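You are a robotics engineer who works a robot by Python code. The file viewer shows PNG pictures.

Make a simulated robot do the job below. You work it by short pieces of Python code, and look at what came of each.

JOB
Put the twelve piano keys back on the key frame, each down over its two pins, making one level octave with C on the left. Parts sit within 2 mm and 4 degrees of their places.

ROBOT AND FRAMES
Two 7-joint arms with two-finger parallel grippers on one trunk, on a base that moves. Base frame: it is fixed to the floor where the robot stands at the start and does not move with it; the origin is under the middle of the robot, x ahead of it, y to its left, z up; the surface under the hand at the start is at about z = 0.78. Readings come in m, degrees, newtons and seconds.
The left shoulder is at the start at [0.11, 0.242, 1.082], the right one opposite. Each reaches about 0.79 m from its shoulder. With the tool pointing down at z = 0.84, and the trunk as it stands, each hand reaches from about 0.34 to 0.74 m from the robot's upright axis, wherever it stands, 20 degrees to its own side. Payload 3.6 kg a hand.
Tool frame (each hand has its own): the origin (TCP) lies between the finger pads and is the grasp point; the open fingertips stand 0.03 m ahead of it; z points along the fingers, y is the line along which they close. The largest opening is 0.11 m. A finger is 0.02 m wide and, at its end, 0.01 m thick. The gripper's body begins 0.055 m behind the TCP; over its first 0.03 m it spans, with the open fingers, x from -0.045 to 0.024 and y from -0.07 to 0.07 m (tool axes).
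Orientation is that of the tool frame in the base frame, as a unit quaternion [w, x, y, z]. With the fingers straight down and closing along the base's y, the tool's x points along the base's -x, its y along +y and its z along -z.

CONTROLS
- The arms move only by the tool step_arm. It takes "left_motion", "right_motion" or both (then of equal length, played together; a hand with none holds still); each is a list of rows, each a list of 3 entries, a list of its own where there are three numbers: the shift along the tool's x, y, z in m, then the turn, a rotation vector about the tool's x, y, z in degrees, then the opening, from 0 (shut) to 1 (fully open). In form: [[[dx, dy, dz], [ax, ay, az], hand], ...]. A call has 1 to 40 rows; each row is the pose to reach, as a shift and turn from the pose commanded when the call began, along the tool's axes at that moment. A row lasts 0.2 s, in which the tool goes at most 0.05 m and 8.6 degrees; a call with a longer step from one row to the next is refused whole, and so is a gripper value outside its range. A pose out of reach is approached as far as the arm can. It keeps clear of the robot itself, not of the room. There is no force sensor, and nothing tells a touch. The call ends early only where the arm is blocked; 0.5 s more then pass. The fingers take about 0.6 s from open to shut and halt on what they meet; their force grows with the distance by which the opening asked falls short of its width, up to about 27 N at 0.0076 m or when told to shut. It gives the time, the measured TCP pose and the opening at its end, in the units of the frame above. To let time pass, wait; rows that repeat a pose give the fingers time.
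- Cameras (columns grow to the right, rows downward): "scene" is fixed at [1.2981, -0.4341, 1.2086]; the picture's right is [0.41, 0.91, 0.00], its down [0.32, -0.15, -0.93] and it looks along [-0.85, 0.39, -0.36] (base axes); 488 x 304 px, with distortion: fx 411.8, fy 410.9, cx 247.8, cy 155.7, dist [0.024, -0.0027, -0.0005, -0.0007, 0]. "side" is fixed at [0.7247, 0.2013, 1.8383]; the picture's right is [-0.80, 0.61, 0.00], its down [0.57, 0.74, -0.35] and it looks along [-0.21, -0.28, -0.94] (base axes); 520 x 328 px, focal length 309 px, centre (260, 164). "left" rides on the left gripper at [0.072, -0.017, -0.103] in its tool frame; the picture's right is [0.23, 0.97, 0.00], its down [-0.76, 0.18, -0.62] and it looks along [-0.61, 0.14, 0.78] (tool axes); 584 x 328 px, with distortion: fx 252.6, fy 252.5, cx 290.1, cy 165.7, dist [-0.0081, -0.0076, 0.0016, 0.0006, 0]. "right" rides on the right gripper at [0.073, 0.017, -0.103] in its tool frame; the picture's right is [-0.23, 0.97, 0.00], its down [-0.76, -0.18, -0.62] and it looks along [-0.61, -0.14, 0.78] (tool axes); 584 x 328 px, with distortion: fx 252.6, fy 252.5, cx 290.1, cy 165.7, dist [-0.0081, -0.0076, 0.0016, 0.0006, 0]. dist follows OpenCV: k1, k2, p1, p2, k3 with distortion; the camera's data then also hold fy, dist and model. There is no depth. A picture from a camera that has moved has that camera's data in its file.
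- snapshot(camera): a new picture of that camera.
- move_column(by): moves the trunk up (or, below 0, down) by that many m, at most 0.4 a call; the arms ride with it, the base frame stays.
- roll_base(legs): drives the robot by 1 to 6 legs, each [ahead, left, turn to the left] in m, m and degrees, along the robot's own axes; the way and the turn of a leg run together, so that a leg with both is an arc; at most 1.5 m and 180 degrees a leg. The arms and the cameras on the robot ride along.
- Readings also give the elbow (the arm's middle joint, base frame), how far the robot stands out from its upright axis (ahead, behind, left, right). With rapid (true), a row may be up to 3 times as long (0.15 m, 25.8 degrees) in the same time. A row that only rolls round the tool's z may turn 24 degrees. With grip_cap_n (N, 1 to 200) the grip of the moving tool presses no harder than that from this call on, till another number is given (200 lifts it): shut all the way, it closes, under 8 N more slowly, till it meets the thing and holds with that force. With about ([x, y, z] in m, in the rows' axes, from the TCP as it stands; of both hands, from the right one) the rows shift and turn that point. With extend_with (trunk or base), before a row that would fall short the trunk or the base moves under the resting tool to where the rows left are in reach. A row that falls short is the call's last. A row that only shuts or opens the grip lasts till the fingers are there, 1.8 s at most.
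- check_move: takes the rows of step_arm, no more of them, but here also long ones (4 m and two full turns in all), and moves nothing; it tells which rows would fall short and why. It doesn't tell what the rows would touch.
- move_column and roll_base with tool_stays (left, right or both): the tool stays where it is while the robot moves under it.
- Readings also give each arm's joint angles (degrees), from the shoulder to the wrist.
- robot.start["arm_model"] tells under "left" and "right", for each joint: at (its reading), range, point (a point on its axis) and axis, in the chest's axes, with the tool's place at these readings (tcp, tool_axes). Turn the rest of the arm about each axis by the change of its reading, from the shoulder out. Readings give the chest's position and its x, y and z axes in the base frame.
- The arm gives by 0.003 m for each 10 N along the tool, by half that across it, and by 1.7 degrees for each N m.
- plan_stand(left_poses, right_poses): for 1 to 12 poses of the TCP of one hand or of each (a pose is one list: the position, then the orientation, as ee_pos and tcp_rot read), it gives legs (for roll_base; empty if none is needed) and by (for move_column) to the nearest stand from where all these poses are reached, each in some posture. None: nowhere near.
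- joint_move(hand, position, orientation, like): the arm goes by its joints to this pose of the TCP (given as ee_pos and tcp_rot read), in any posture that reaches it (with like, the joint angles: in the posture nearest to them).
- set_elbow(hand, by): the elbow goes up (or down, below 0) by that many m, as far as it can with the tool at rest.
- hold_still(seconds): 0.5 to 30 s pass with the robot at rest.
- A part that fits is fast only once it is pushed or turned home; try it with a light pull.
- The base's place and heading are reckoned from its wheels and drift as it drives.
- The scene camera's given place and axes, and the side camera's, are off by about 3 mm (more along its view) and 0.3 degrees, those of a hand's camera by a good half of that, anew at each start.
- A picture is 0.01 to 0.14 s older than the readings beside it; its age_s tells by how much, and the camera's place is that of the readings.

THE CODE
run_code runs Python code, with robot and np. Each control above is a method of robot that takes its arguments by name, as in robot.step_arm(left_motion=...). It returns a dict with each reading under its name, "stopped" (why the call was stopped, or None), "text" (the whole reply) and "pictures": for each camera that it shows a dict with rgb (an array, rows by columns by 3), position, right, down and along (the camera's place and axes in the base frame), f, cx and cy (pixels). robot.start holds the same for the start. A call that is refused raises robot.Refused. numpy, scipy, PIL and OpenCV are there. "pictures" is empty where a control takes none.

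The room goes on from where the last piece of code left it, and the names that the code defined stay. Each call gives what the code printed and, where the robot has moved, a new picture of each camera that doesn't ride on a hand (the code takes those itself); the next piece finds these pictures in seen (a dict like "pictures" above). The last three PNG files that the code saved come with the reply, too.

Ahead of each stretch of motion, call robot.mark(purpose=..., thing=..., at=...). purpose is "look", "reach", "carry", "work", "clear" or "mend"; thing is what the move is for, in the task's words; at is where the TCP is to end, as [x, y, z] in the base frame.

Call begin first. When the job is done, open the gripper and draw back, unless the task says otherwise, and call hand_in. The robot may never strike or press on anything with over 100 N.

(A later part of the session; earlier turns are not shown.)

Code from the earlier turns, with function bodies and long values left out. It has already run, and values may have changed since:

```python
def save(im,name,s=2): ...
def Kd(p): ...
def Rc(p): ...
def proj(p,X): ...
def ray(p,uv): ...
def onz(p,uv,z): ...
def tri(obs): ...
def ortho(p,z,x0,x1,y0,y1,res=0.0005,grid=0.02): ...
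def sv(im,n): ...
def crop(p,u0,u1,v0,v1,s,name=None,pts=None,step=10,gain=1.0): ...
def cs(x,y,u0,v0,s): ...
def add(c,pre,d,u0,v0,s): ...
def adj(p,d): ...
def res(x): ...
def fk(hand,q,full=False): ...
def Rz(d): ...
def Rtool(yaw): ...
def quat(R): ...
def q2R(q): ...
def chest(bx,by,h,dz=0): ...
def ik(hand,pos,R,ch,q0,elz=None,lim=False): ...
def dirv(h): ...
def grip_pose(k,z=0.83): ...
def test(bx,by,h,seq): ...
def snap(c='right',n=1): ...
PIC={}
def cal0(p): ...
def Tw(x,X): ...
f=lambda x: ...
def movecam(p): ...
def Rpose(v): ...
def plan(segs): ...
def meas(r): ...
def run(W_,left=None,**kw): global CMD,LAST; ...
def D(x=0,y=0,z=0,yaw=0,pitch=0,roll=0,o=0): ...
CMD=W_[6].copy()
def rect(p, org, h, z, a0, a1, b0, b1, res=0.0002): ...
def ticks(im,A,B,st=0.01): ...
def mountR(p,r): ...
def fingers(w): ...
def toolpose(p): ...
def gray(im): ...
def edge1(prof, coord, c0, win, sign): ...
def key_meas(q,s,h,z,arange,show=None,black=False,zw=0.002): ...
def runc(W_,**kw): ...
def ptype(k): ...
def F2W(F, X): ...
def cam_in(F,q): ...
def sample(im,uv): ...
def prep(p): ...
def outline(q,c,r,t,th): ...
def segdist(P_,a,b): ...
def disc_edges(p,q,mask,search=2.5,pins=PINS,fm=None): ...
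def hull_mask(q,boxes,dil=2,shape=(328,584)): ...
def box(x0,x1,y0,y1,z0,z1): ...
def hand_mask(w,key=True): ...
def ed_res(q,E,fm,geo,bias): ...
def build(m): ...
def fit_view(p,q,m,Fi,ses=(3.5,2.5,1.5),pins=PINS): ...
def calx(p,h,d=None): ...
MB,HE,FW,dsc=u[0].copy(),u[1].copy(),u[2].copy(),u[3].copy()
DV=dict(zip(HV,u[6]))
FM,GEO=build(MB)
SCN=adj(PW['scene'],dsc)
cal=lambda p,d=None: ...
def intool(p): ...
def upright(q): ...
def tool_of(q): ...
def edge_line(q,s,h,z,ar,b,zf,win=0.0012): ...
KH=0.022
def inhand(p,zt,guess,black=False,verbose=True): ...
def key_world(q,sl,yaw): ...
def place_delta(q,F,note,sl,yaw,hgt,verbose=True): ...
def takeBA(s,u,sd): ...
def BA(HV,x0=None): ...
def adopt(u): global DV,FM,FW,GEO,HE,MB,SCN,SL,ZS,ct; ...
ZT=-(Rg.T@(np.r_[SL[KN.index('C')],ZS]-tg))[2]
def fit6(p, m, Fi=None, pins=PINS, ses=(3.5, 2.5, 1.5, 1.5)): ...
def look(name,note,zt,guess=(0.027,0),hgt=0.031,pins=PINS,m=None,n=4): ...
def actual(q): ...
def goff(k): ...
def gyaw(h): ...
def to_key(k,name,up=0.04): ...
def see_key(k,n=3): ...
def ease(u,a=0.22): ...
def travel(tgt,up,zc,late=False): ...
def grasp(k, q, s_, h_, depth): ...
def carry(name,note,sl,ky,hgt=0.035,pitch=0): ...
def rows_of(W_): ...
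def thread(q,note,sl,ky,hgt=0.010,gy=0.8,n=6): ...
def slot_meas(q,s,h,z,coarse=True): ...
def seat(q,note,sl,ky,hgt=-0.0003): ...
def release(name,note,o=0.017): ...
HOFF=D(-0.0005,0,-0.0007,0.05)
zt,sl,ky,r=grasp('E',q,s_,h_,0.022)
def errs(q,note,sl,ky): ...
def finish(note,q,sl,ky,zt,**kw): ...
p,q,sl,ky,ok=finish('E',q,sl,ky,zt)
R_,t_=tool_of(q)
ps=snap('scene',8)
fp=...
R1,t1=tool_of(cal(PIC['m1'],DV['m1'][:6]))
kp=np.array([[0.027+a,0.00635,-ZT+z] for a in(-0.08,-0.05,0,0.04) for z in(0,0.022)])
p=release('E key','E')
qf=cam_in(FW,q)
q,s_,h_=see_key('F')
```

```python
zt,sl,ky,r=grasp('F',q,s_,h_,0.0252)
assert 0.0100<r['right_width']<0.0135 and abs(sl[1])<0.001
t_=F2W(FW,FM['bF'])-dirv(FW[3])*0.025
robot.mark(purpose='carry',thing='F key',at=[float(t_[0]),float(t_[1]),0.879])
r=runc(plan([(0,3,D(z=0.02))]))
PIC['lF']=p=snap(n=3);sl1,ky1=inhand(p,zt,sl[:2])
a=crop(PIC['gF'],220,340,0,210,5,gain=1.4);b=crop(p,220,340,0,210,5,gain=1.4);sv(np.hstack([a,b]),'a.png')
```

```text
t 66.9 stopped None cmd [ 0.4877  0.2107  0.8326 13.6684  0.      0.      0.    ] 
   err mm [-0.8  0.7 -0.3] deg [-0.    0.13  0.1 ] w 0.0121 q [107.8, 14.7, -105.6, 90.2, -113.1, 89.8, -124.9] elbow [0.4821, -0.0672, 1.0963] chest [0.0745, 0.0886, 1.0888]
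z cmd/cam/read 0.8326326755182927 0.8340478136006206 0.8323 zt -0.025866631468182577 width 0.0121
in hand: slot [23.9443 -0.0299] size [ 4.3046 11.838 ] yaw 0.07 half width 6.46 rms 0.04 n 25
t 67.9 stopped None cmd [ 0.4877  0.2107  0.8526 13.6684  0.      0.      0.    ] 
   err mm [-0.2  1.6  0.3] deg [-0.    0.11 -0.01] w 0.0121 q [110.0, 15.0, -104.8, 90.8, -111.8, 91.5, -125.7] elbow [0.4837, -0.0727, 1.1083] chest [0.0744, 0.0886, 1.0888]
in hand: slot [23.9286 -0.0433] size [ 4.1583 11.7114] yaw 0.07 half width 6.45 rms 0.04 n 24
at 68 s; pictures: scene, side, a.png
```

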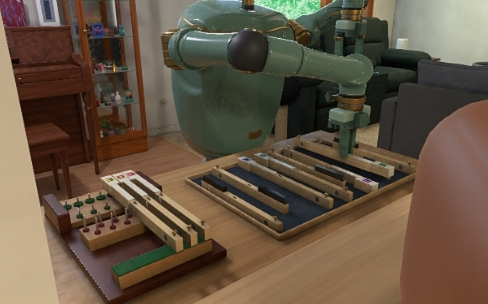

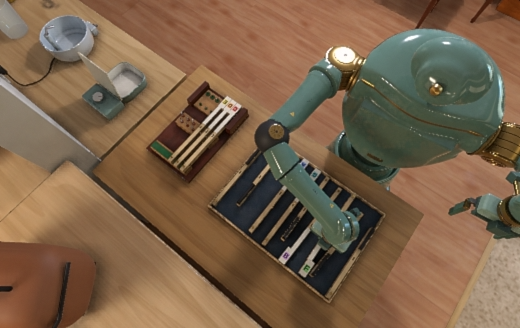

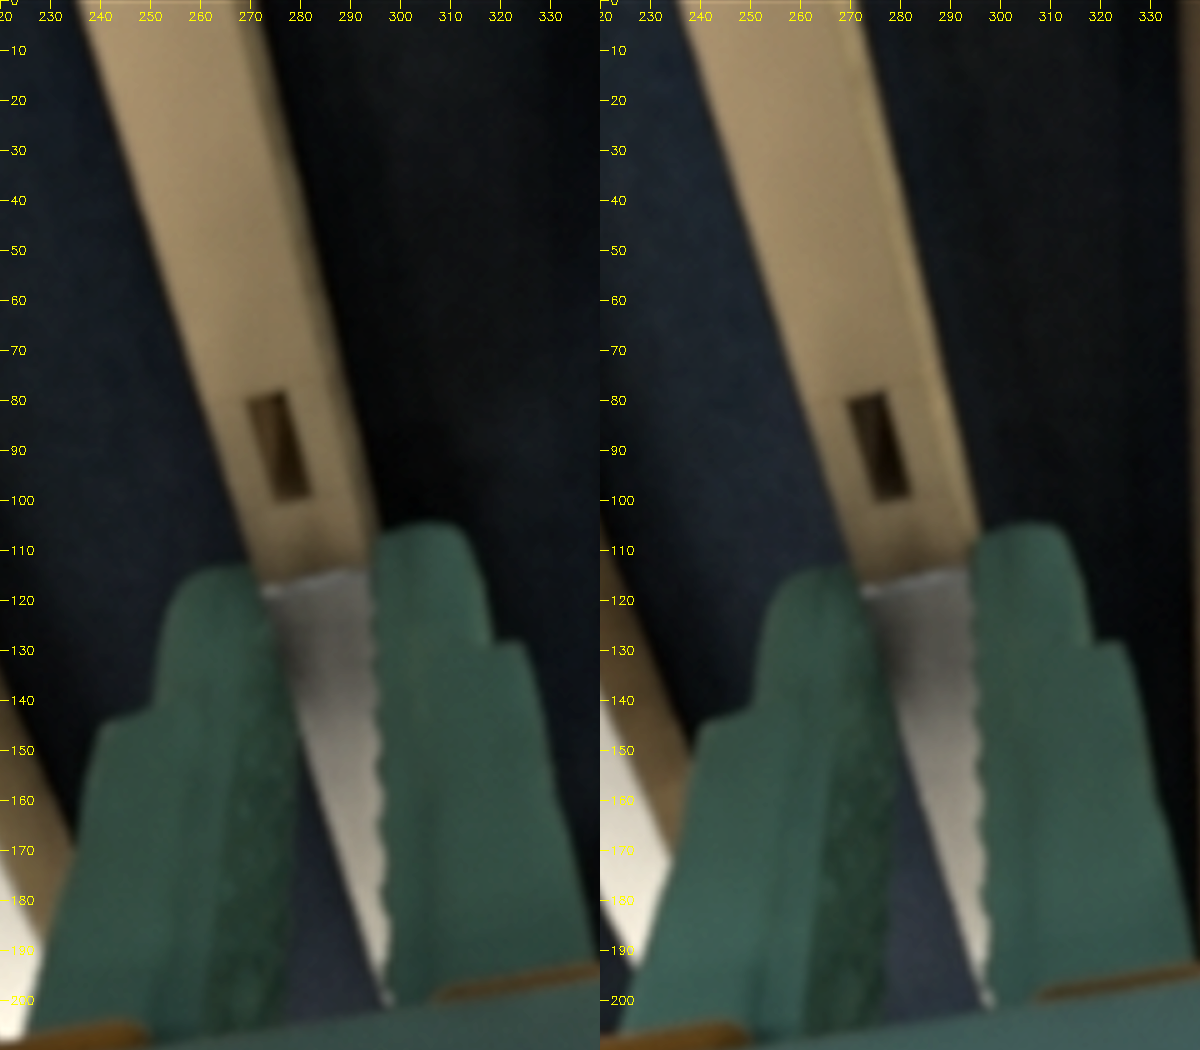

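```python
def carry(name,note,sl,ky,hgt=0.035,pitch=0,up=0.05):
    yaw=FW[3]-180-ky
    R=Rpose([0,0,0,yaw,pitch,0,0]);t=F2W(FW,FM['b'+note])+[0,0,hgt]-R@np.diag([1.,-1,-1])@(sl-[0,0,KH])
    tgt=np.array([*t,yaw,pitch,0,0])-HOFF
    robot.mark(purpose='carry',thing=name,at=[float(t[0]),float(t[1]),float(t[2]-hgt)])
    return runc(travel(tgt,up,tgt[2]+0.022,late=True))
r=carry('F key','F',sl1,ky1,0.037,3.0,0.035)
p,q,E,sl,ky,d=look('pF1','F',zt,sl[:2]);print(actual(q)-CMD)
crop(p,120,520,0,210,4,'a.png',pts=[e[2] for e in E],gain=1.3);
crop(snap('scene',4),60,230,130,270,8,'b.png',gain=1.3);
```

```text
t 74.7 stopped None cmd [   0.5496   -0.373     0.908  -166.2482    3.        0.        0.    ] 
   err mm [-1.3  0.4 -0.2] deg [ 0.27 -0.24 -0.11] w 0.0121 q [121.3, 102.0, -99.3, 98.4, -131.3, 116.0, -35.4] elbow [0.2564, -0.4336, 1.0606] chest [0.0761, 0.0913, 1.0821]
fit n 257 rms 0.18 d mm [-0.59  0.02 -0.67] deg [-0.03 -0.07  0.07]
in hand: slot [23.8537 -0.055 ] size [ 4.1433 11.8607] yaw 0.01 half width 6.34 rms 0.06 n 20
hole from pin (back,left,up) mm [-0.27  0.13 36.84] yaw err 0.12 front left mm -0.15 tool tilt [2.82 0.16]
[-0.0006  0.0002 -0.0008  0.2391 -0.1791 -0.1563  0.    ]
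at 75 s; pictures: scene, side, a.png, b.png
```

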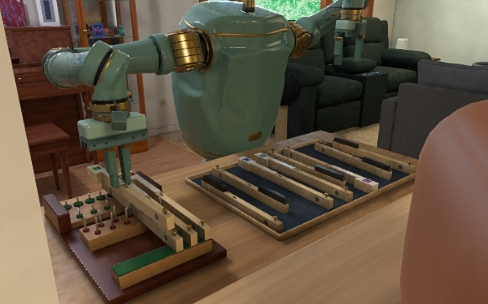

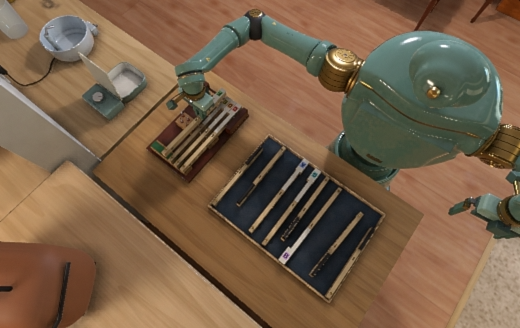

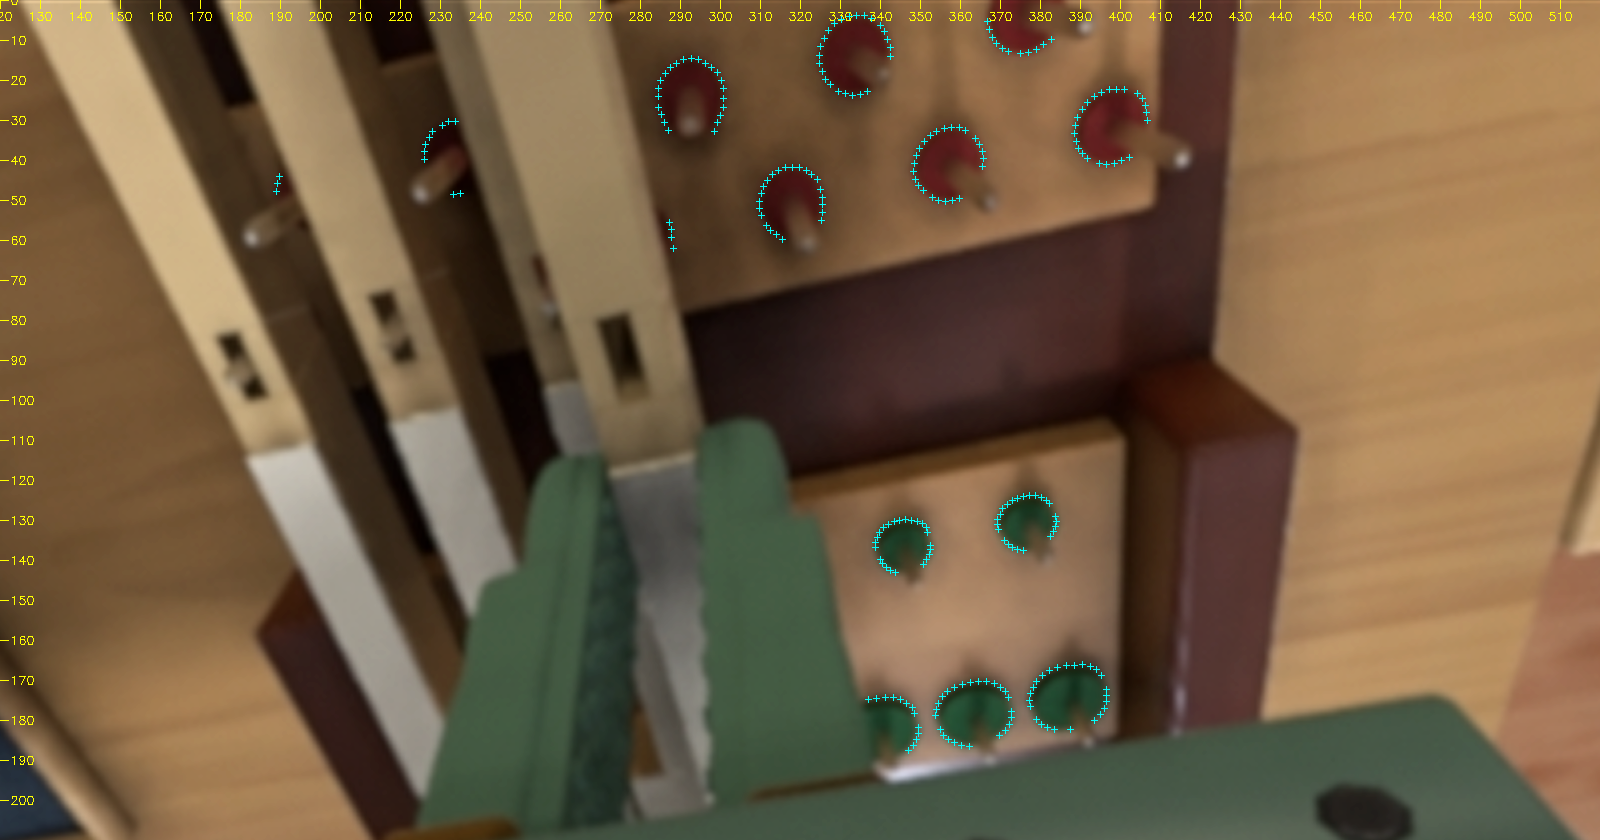

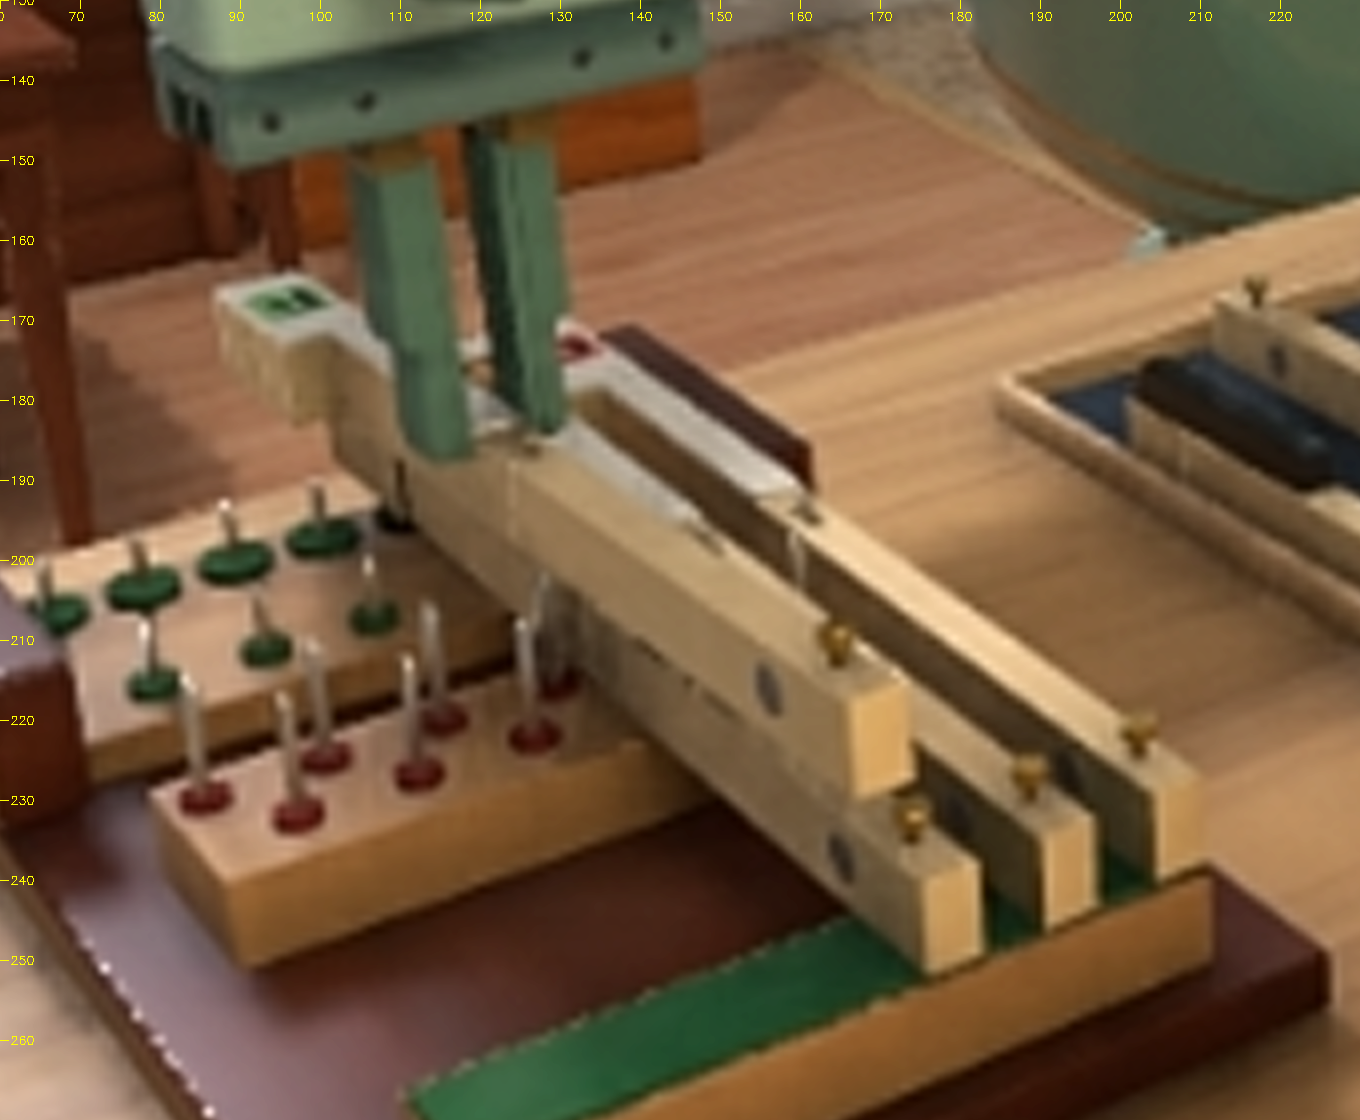

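```python
sl0=sl.copy()
thread(q,'F',sl,ky,hgt=0.015,gy=0.0)
p,q,E,sl,ky,d=look('pF2','F',zt,sl[:2]);print(actual(q)-CMD)
crop(p,120,520,0,210,4,'a.png',gain=1.3);
crop(snap('scene',4),60,230,130,270,8,'b.png',gain=1.3);
```

```text
t 76.2 stopped None cmd [   0.5499   -0.373     0.8861 -166.2482    3.        0.        0.    ] 
   err mm [-0.7  0.4 -0.2] deg [ 0.28 -0.14 -0.24] w 0.0121 q [124.5, 102.5, -105.5, 98.7, -130.3, 111.6, -32.9] elbow [0.2571, -0.433, 1.0564] chest [0.0761, 0.0912, 1.0821]
fit n 204 rms 0.16 d mm [-0.64  1.36  0.1 ] deg [ 0.   -0.01  0.02]
in hand: slot [23.8854 -0.0708] size [ 4.2    11.8459] yaw 0.01 half width 6.39 rms 0.05 n 23
hole from pin (back,left,up) mm [ 0.21  0.5  15.56] yaw err 0.11 front left mm 0.25 tool tilt [2.92 0.21]
[-0.0006  0.0007 -0.0003  0.2128 -0.0817 -0.2081  0.    ]
at 76 s; pictures: scene, side, a.png, b.png
```

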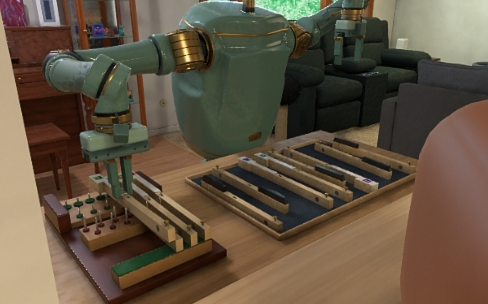

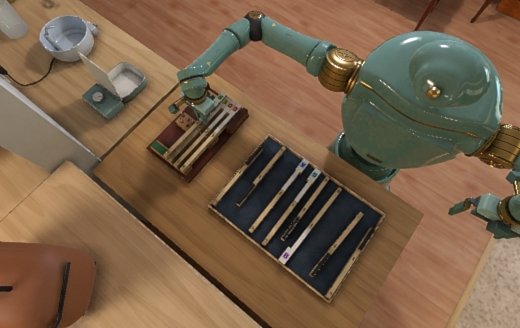

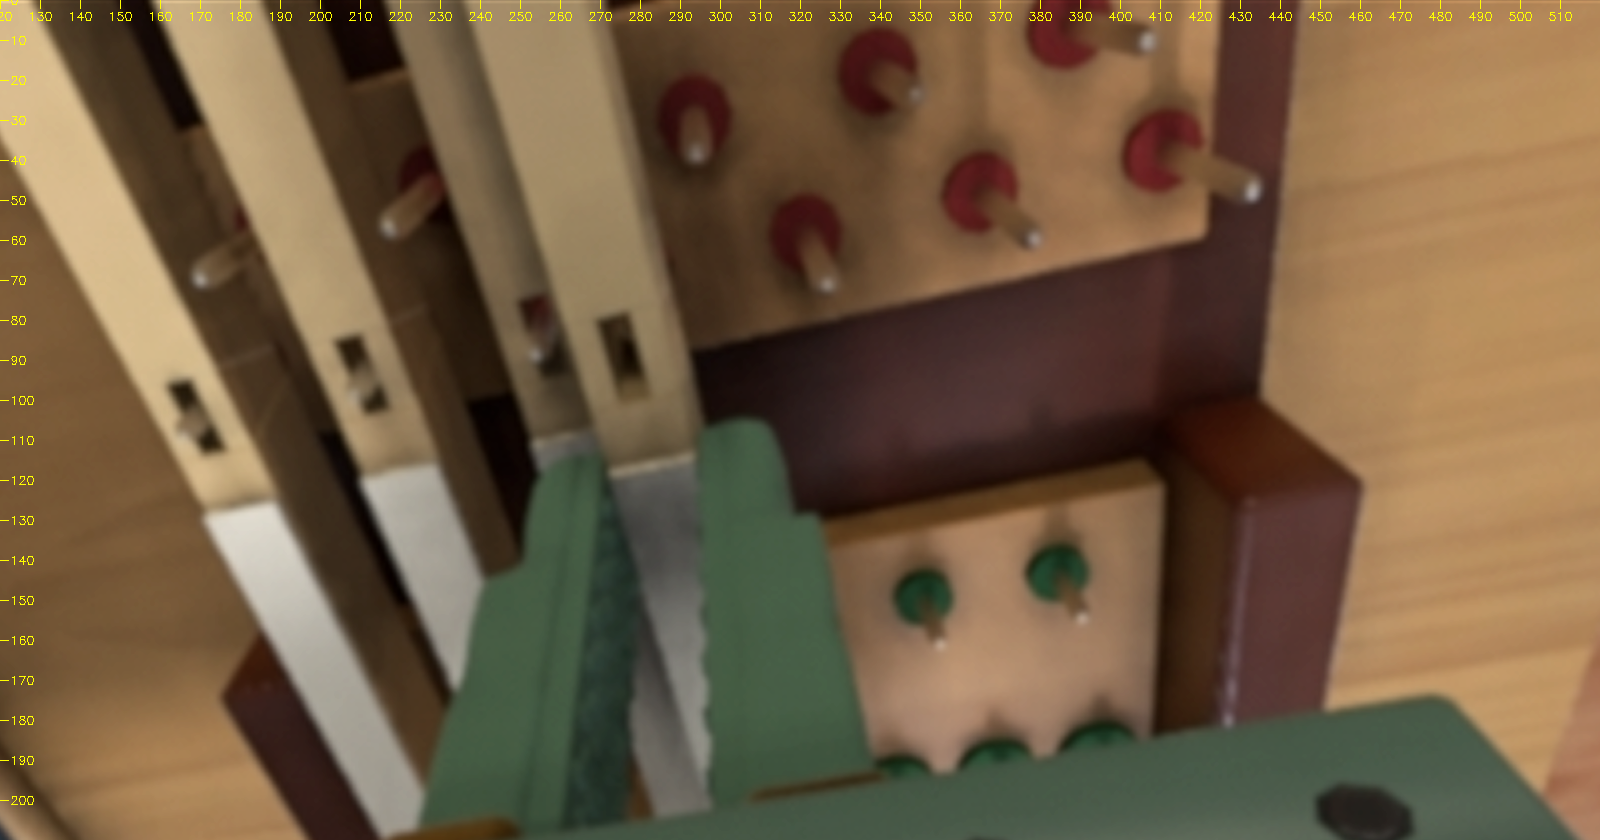

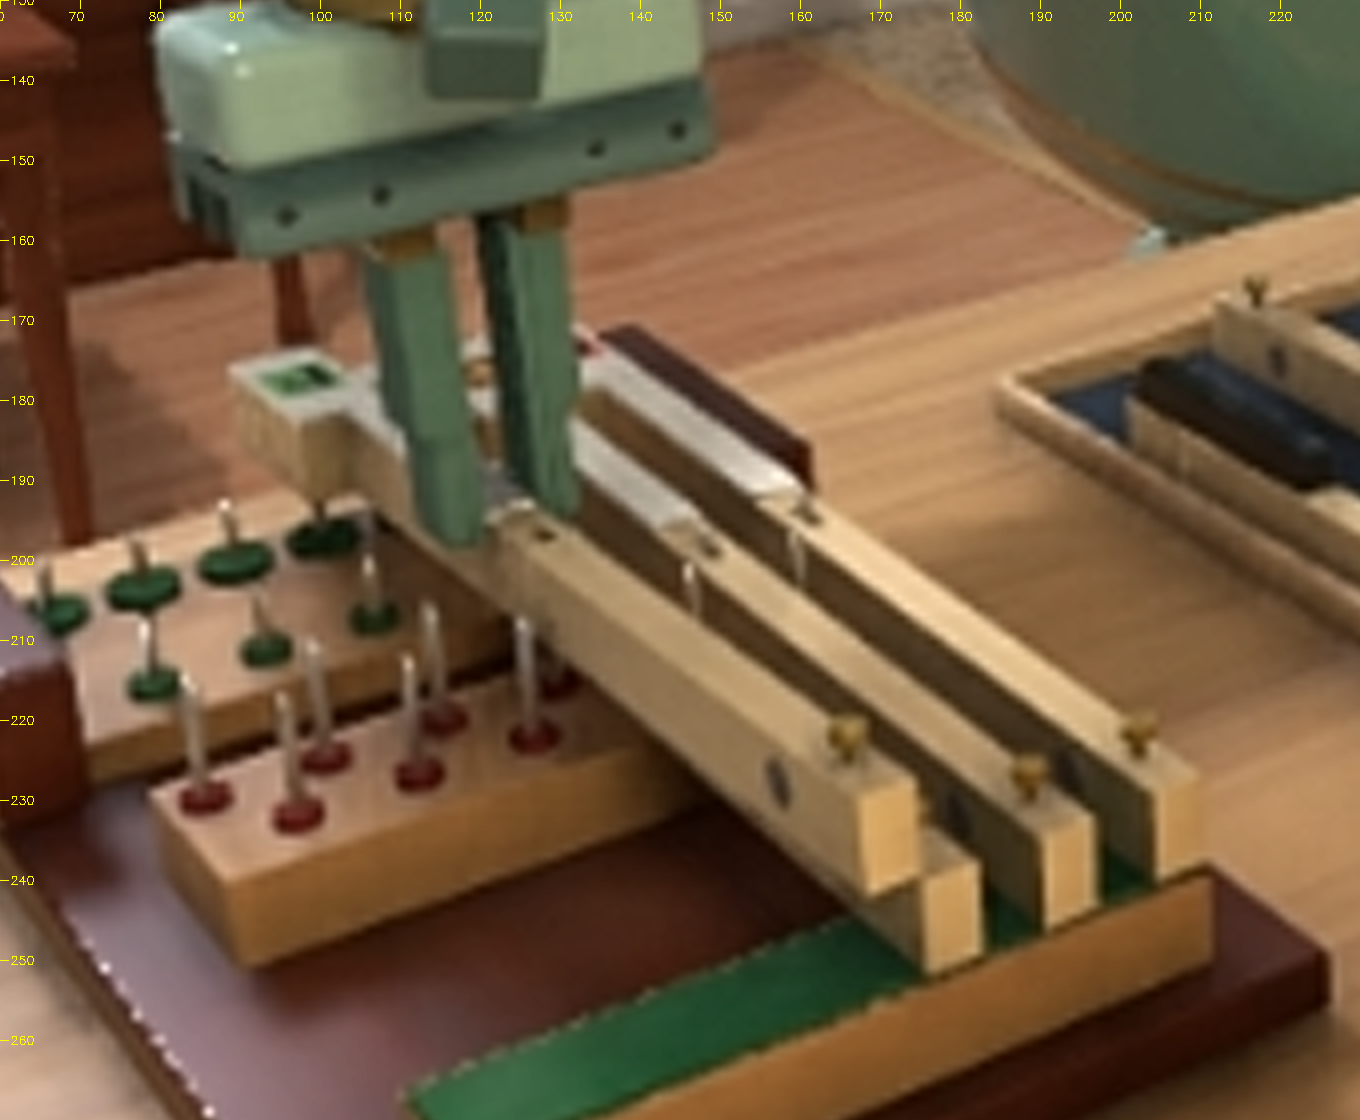

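```python
d=place_delta(q,FW,'F',sl,ky,0.0083,False);d[3]=-0.05;d[:2]*=0.9
r=runc(plan([(0,1.2,d*[1,1,0,1,1,1,1]),(0.3,3,d*[0,0,1,0,0,0,0])]))
p,q,E,sl,ky,d=look('pF3','F',zt,sl[:2]);print(actual(q)-CMD)
crop(p,120,520,0,210,4,'a.png',gain=1.3);
crop(snap('scene',4),60,230,130,270,8,'b.png',gain=1.3);
```

```text
t 77.1 stopped None cmd [   0.5498   -0.3734    0.8789 -166.2982    3.        0.        0.    ] 
   err mm [-0.1  0.8  0.6] deg [ 0.32 -0.24 -0.11] w 0.0121 q [124.2, 102.4, -106.7, 98.4, -129.3, 109.6, -32.1] elbow [0.2571, -0.433, 1.0564] chest [0.0759, 0.0914, 1.0821]
fit n 190 rms 0.17 d mm [ 0.39  1.34 -0.95] deg [-0.01 -0.07  0.  ]
in hand: slot [23.8605 -0.0968] size [ 4.2363 11.8697] yaw 0.02 half width 6.38 rms 0.06 n 24
hole from pin (back,left,up) mm [0.41 0.45 7.62] yaw err 0.15 front left mm 0.11 tool tilt [2.74 0.13]
[-0.0001  0.0011 -0.0009  0.3031 -0.256  -0.1273  0.    ]
at 77 s; pictures: scene, side, a.png, b.png
```

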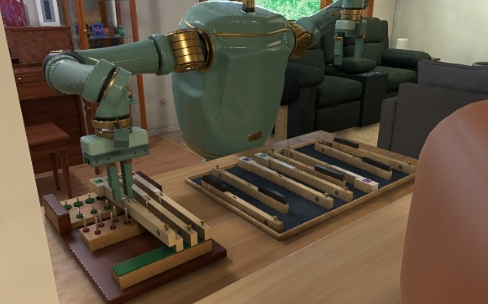

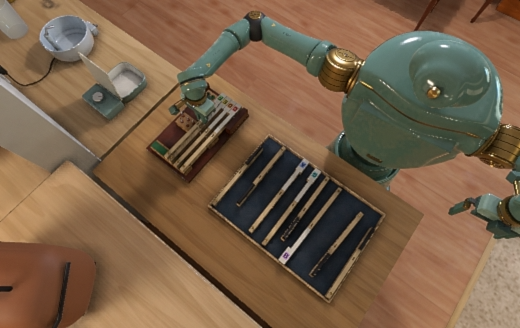

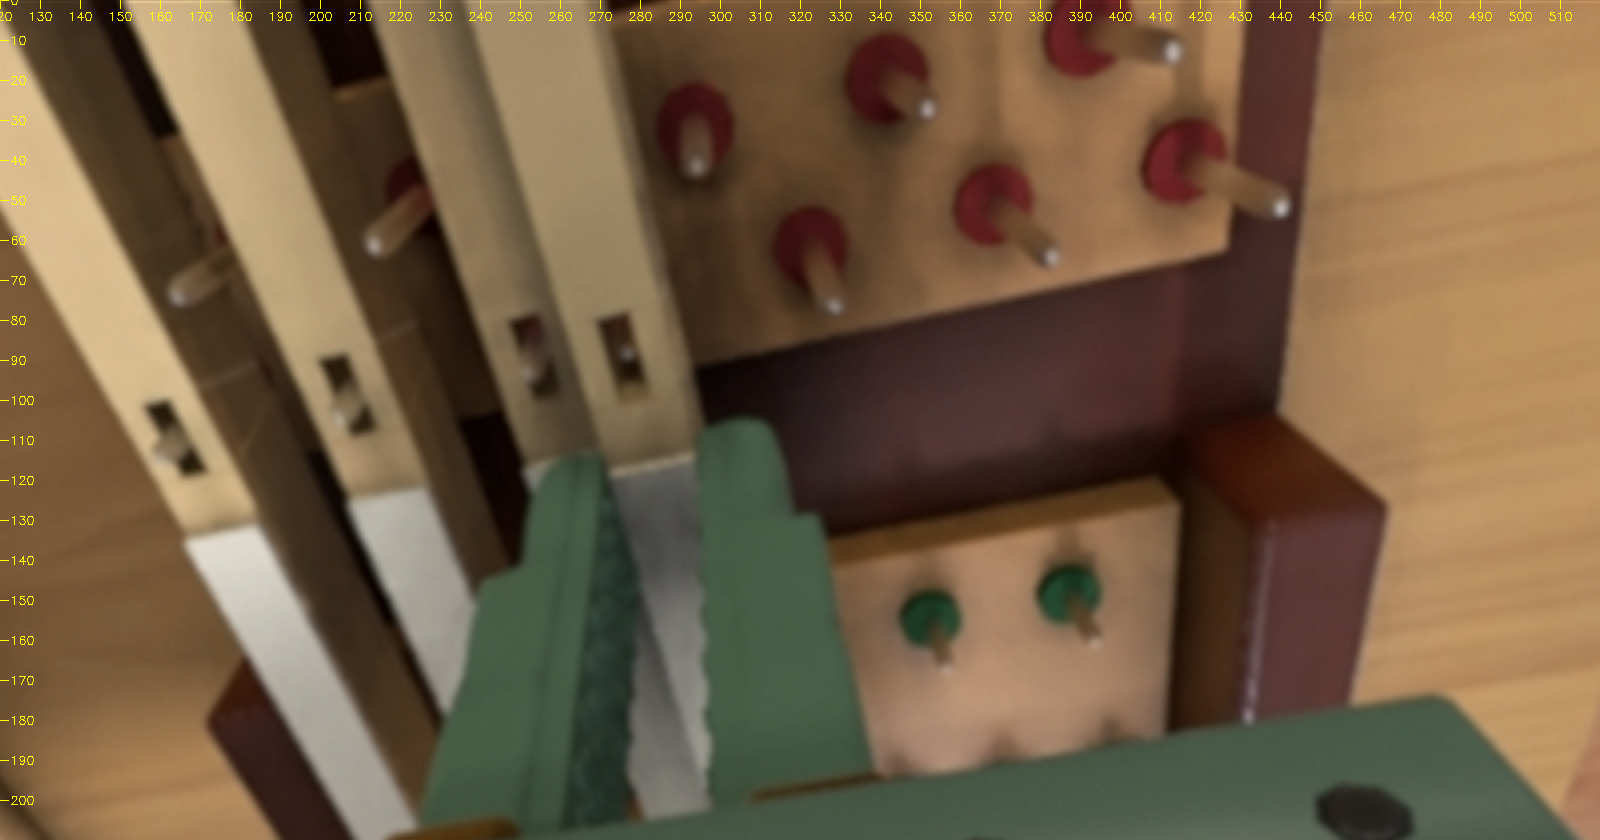

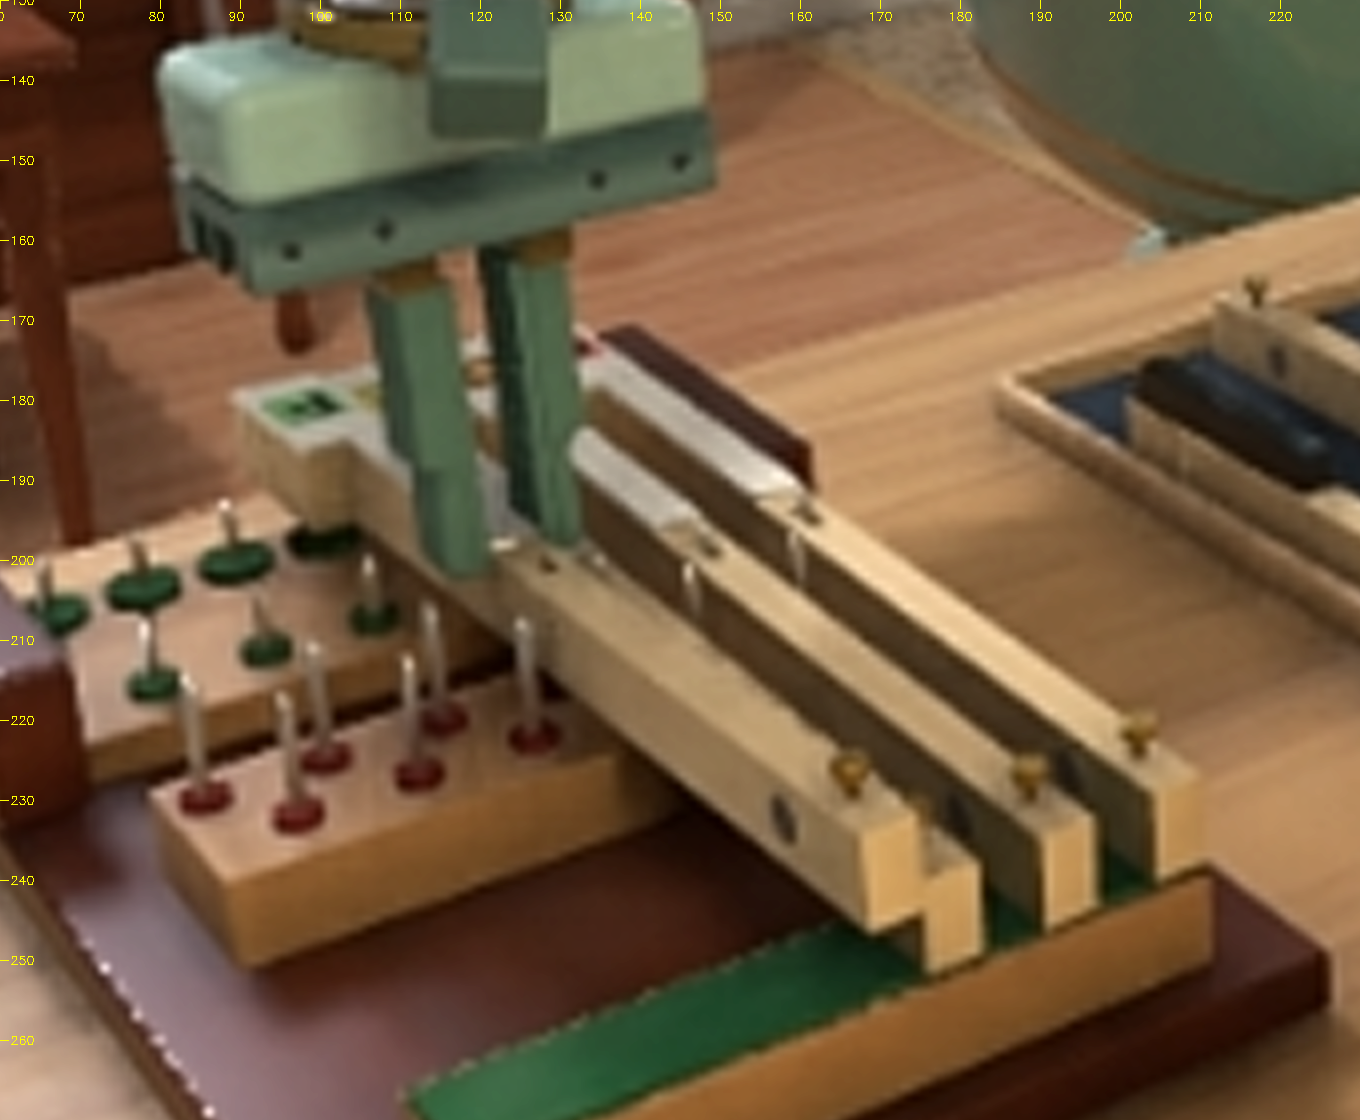

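```python
p=release('F key','F',0.019)
q,E=fit6(p,hand_mask(0.019));qf=cam_in(FW,q)
for n in 'CDEF':
    s1,sz=slot_meas(qf,FM['b'+n][:2],0,KH,False);print(n,(s1-FM['b'+n][:2])*1e3,np.array(sz)*1e3)
crop(p,120,520,0,210,4,'a.png',gain=1.3);
crop(snap('scene',4),60,230,130,270,8,'b.png',gain=1.3);
```

```text
t 78.1 stopped None cmd [   0.5498   -0.3734    0.8789 -166.2982    3.        0.        0.019 ] 
   err mm [-0.3  0.6  0.1] deg [ 0.08 -0.22  0.13] w 0.0189 q [124.2, 102.5, -106.7, 98.3, -129.0, 109.4, -31.9] elbow [0.2537, -0.4319, 1.0562] chest [0.076, 0.0914, 1.0821]
fit n 190 rms 0.19 d mm [-0.02  0.9  -2.53] deg [ 0.04 -0.08 -0.02]
C [0.0499 0.5352] [ 4.1461 11.5469]
D [0.5761 0.2302] [ 4.2287 11.5324]
E [-0.6793 -0.2294] [ 4.1775 11.4689]
F [0.5187 0.2713] [ 4.3928 11.7059]
at 78 s; pictures: scene, side, a.png, b.png
```

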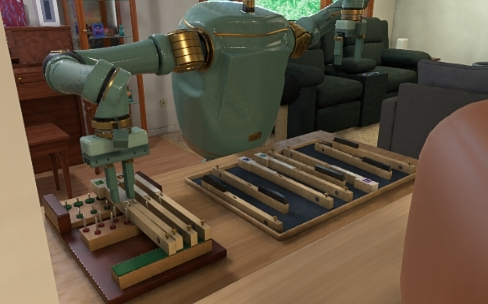

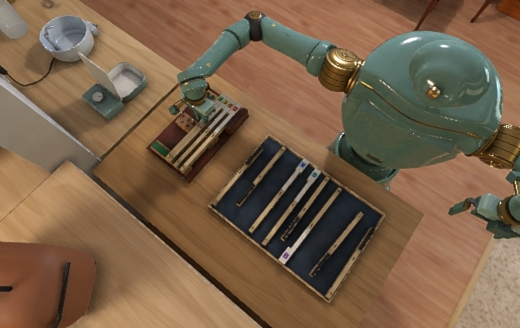

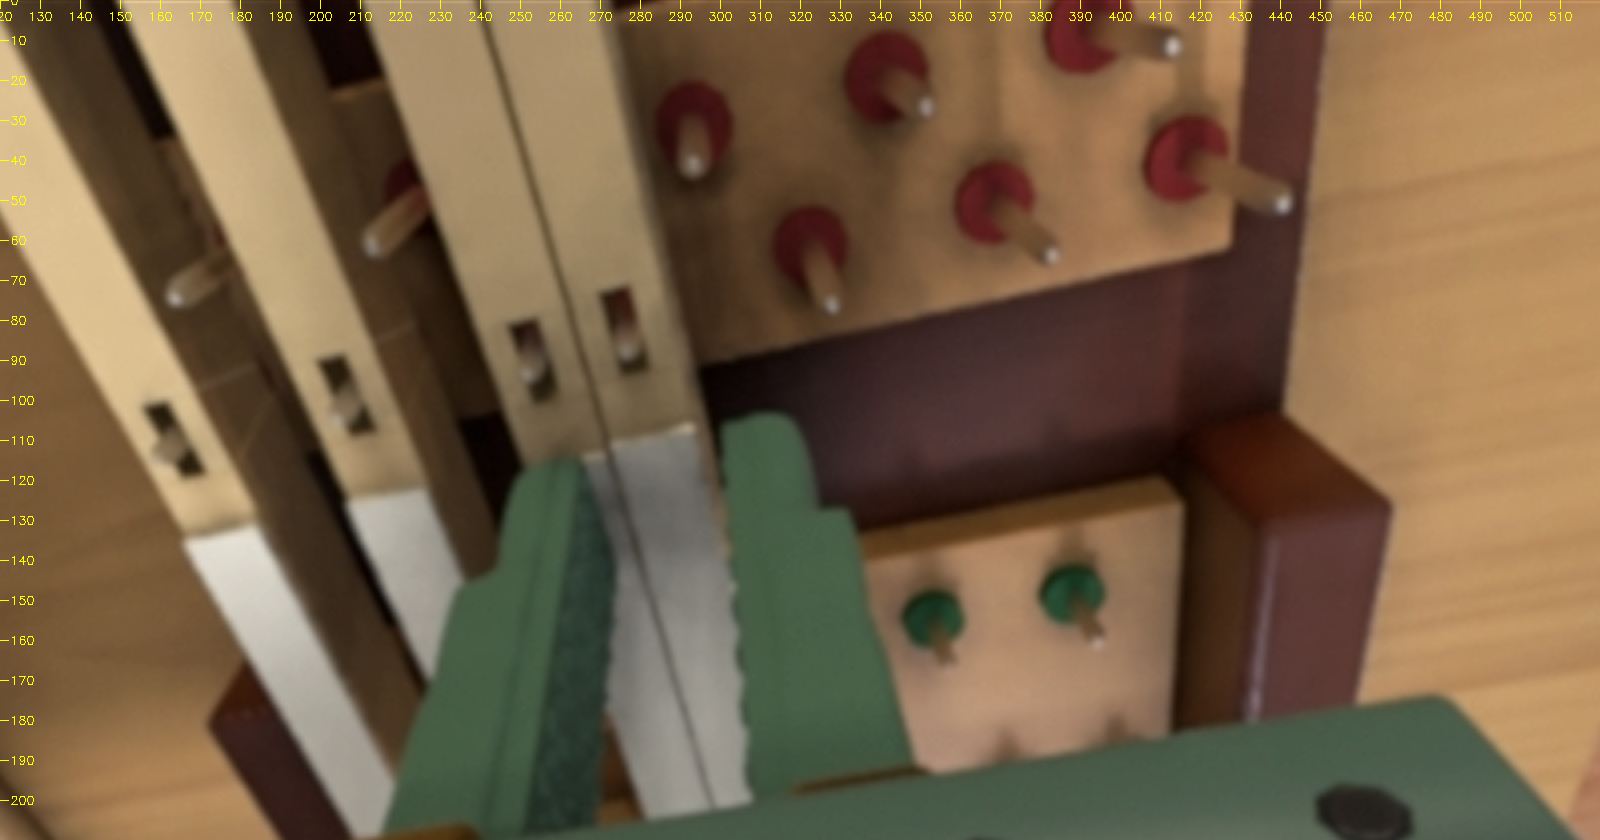

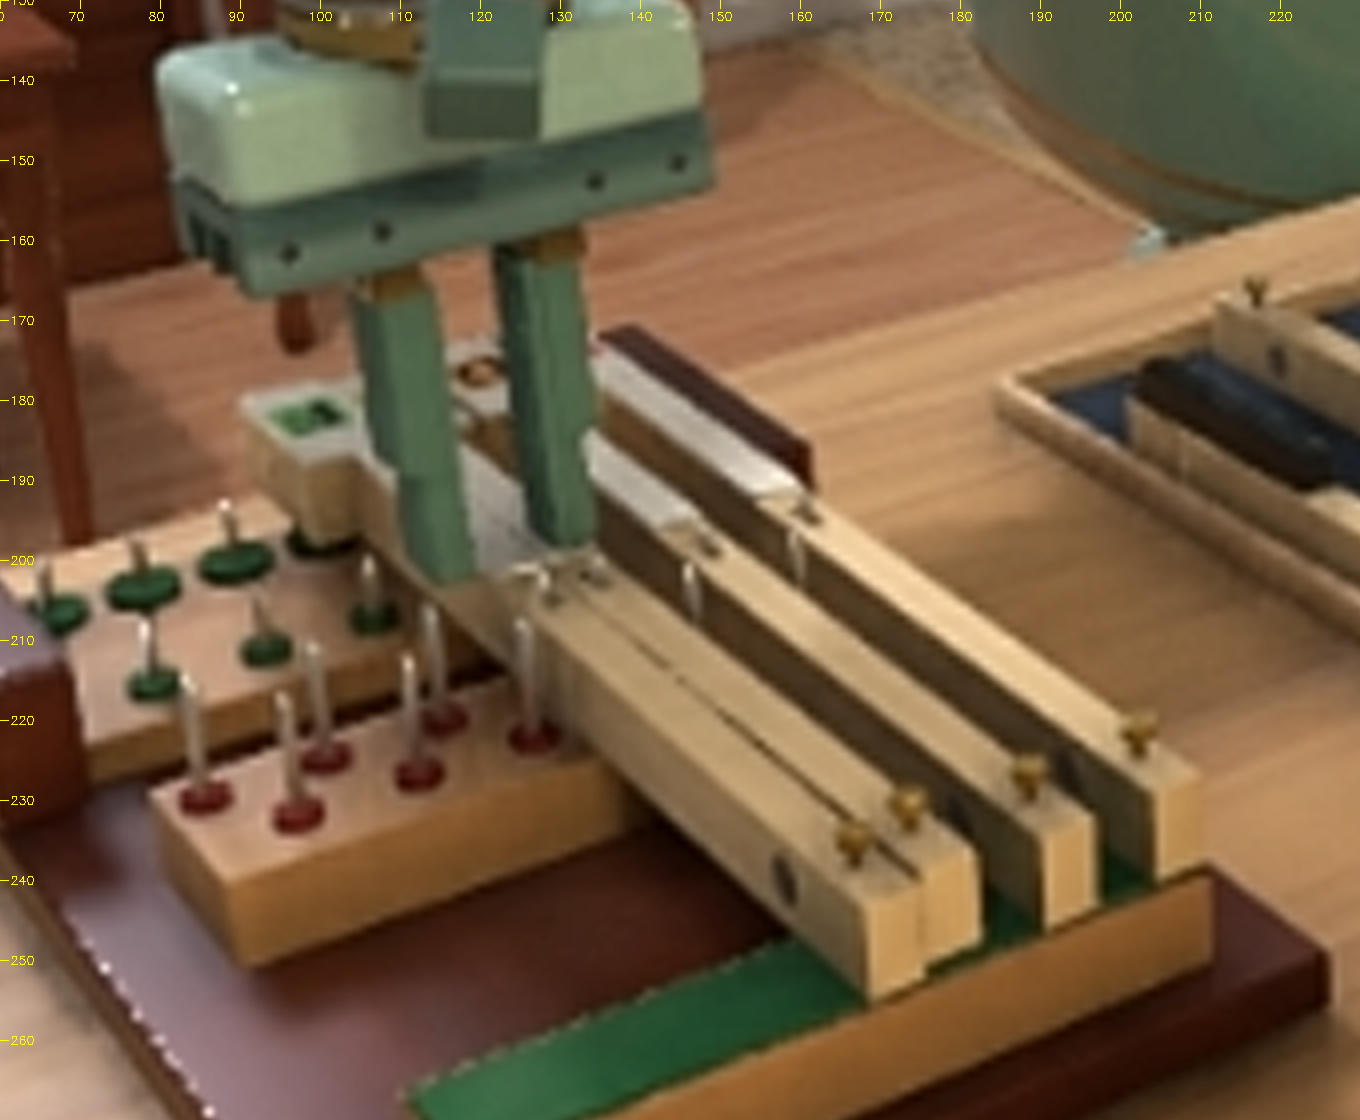

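```python
r=to_key('G','G key')
q,s_,h_=see_key('G')
crop(snap('scene',4),60,230,150,280,8,'b.png',gain=1.3);
```

```text
t 82.2 stopped None cmd [   0.4642    0.0582    0.866  -166.3879    0.        0.        0.02  ] 
   err mm [-1.5  0.6  1.3] deg [-0.17 -0.14 -0.21] w 0.0189 q [111.4, 43.7, -102.7, 121.9, -119.4, 97.0, 55.5] elbow [0.4748, -0.2291, 1.1042] chest [0.0746, 0.0902, 1.0859]
slot [0.4888 0.0627] size 3.45 x 11.66 stick width 13.75 centre off 0.19 h 13.59 rms 0.10 n 17
vs earlier [ 0.3 -1.4] -0.02
at 82 s; pictures: scene, side, a.png, b.png
```

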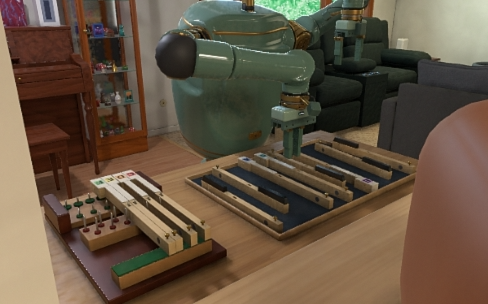

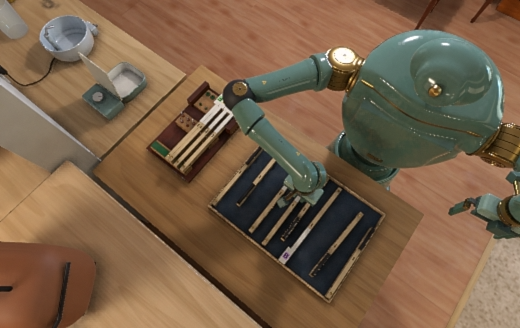

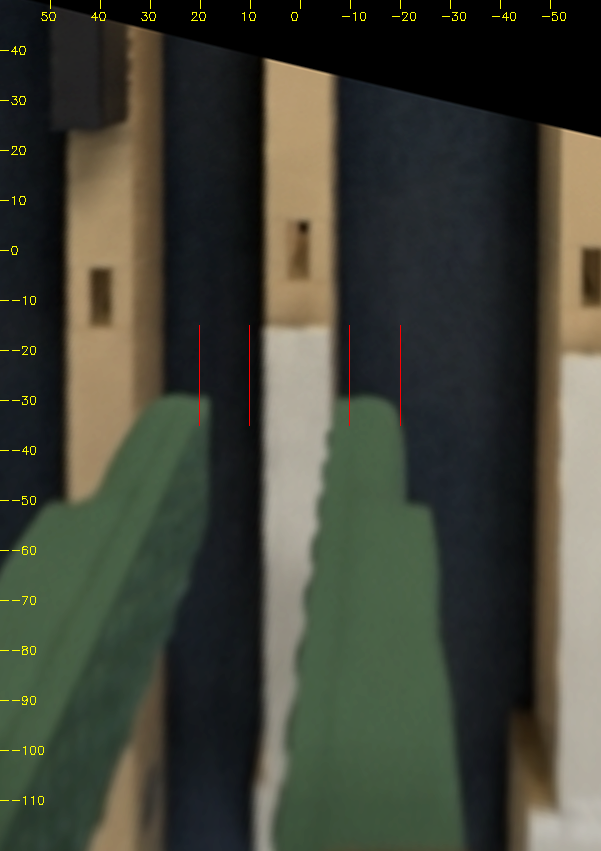

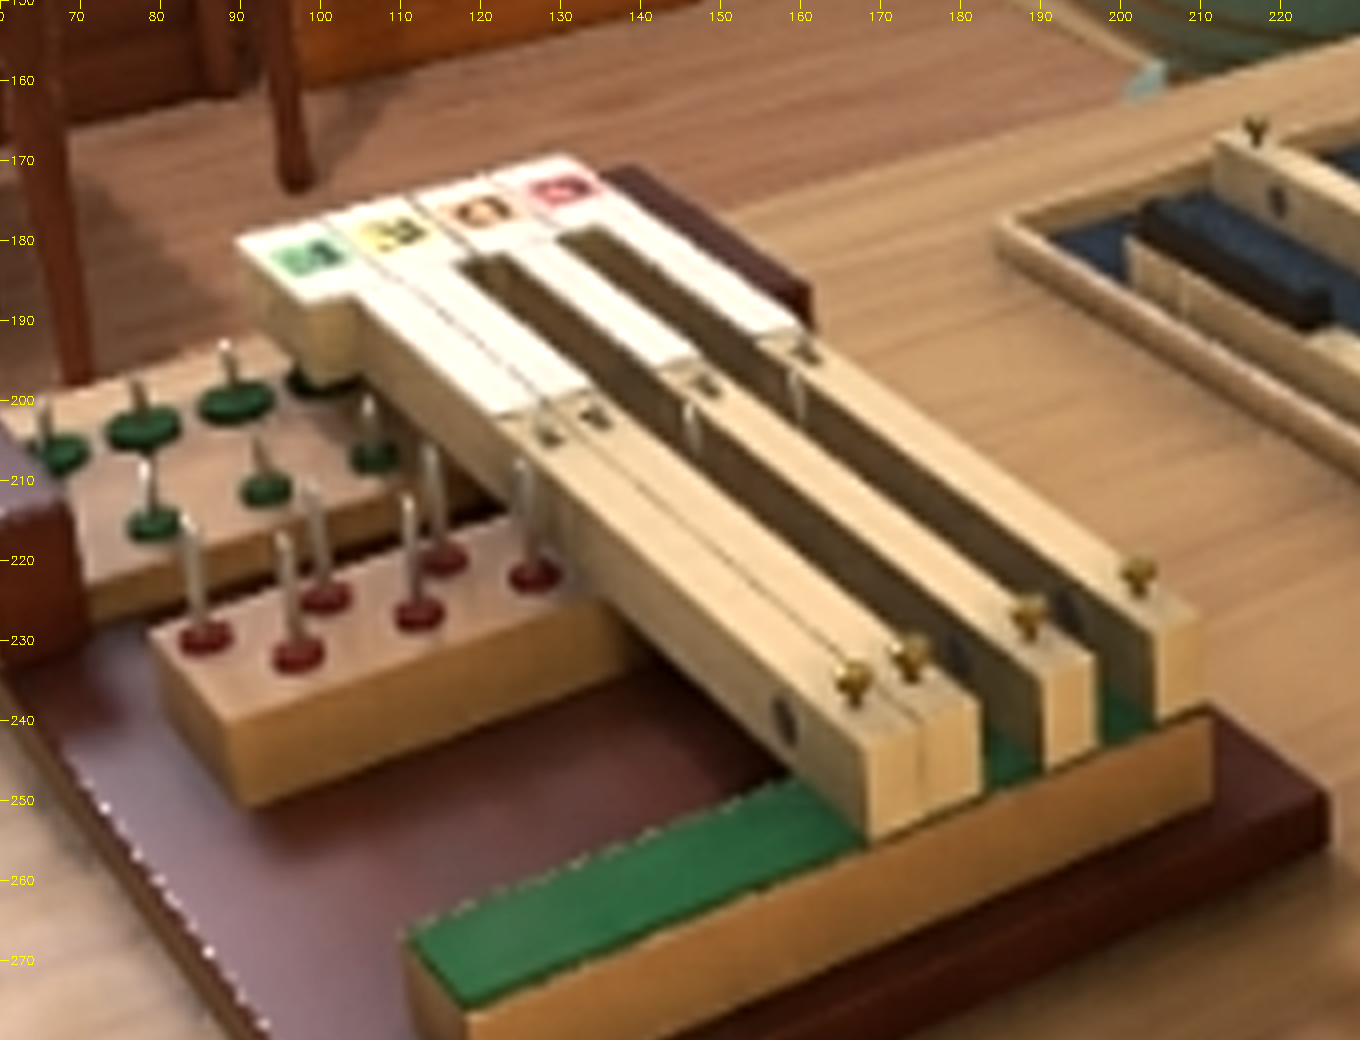

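```python
zt,sl,ky,r=grasp('G',q,s_,h_,0.022)
assert 0.0105<r['right_width']<0.0135 and abs(sl[1])<0.001
r=carry('G key','G',sl,ky*0.7)
p,q,E,sl,ky,d=look('pG1','G',zt,sl[:2]);print(actual(q)-CMD)
crop(p,80,480,0,210,4,'a.png',pts=[e[2] for e in E],gain=1.3);
```

```text
t 84.0 stopped None cmd [   0.4645    0.0564    0.8283 -166.1013    0.        0.        0.    ] 
   err mm [-1.  -0.2  1.1] deg [ 0.11 -0.26 -0.2 ] w 0.012 q [107.5, 43.3, -105.9, 120.8, -122.7, 92.2, 57.2] elbow [0.4746, -0.2227, 1.0843] chest [0.0747, 0.0902, 1.086]
z cmd/cam/read 0.8283148245677703 0.8289663221453349 0.8294 zt -0.021766850666246507 width 0.012
in hand: slot [25.3511  0.0398] size [ 4.5706 10.3588] yaw 0.20 half width 6.50 rms 0.05 n 25
t 88.4 stopped None cmd [   0.5572   -0.3994    0.9032 -166.3149    0.        0.        0.    ] 
   err mm [-0.2  1.  -0.6] deg [ 0.21 -0.23  0.03] w 0.012 q [124.7, 99.6, -103.2, 90.5, -133.6, 119.1, -42.5] elbow [0.2726, -0.4249, 1.0646] chest [0.0747, 0.0899, 1.0808]
fit n 157 rms 0.17 d mm [ 0.62  0.86 -0.66] deg [ 0.07 -0.07  0.07]
in hand: slot [25.2531 -0.0248] size [ 4.1873 11.9133] yaw 0.19 half width 6.47 rms 0.06 n 25
hole from pin (back,left,up) mm [ 0.73  0.95 35.3 ] yaw err 0.26 front left mm 0.35 tool tilt [-0.06 -0.03]
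[ 0.0001  0.0011 -0.0004  0.2508 -0.0564  0.0336  0.    ]
at 88 s; pictures: scene, side, a.png
```

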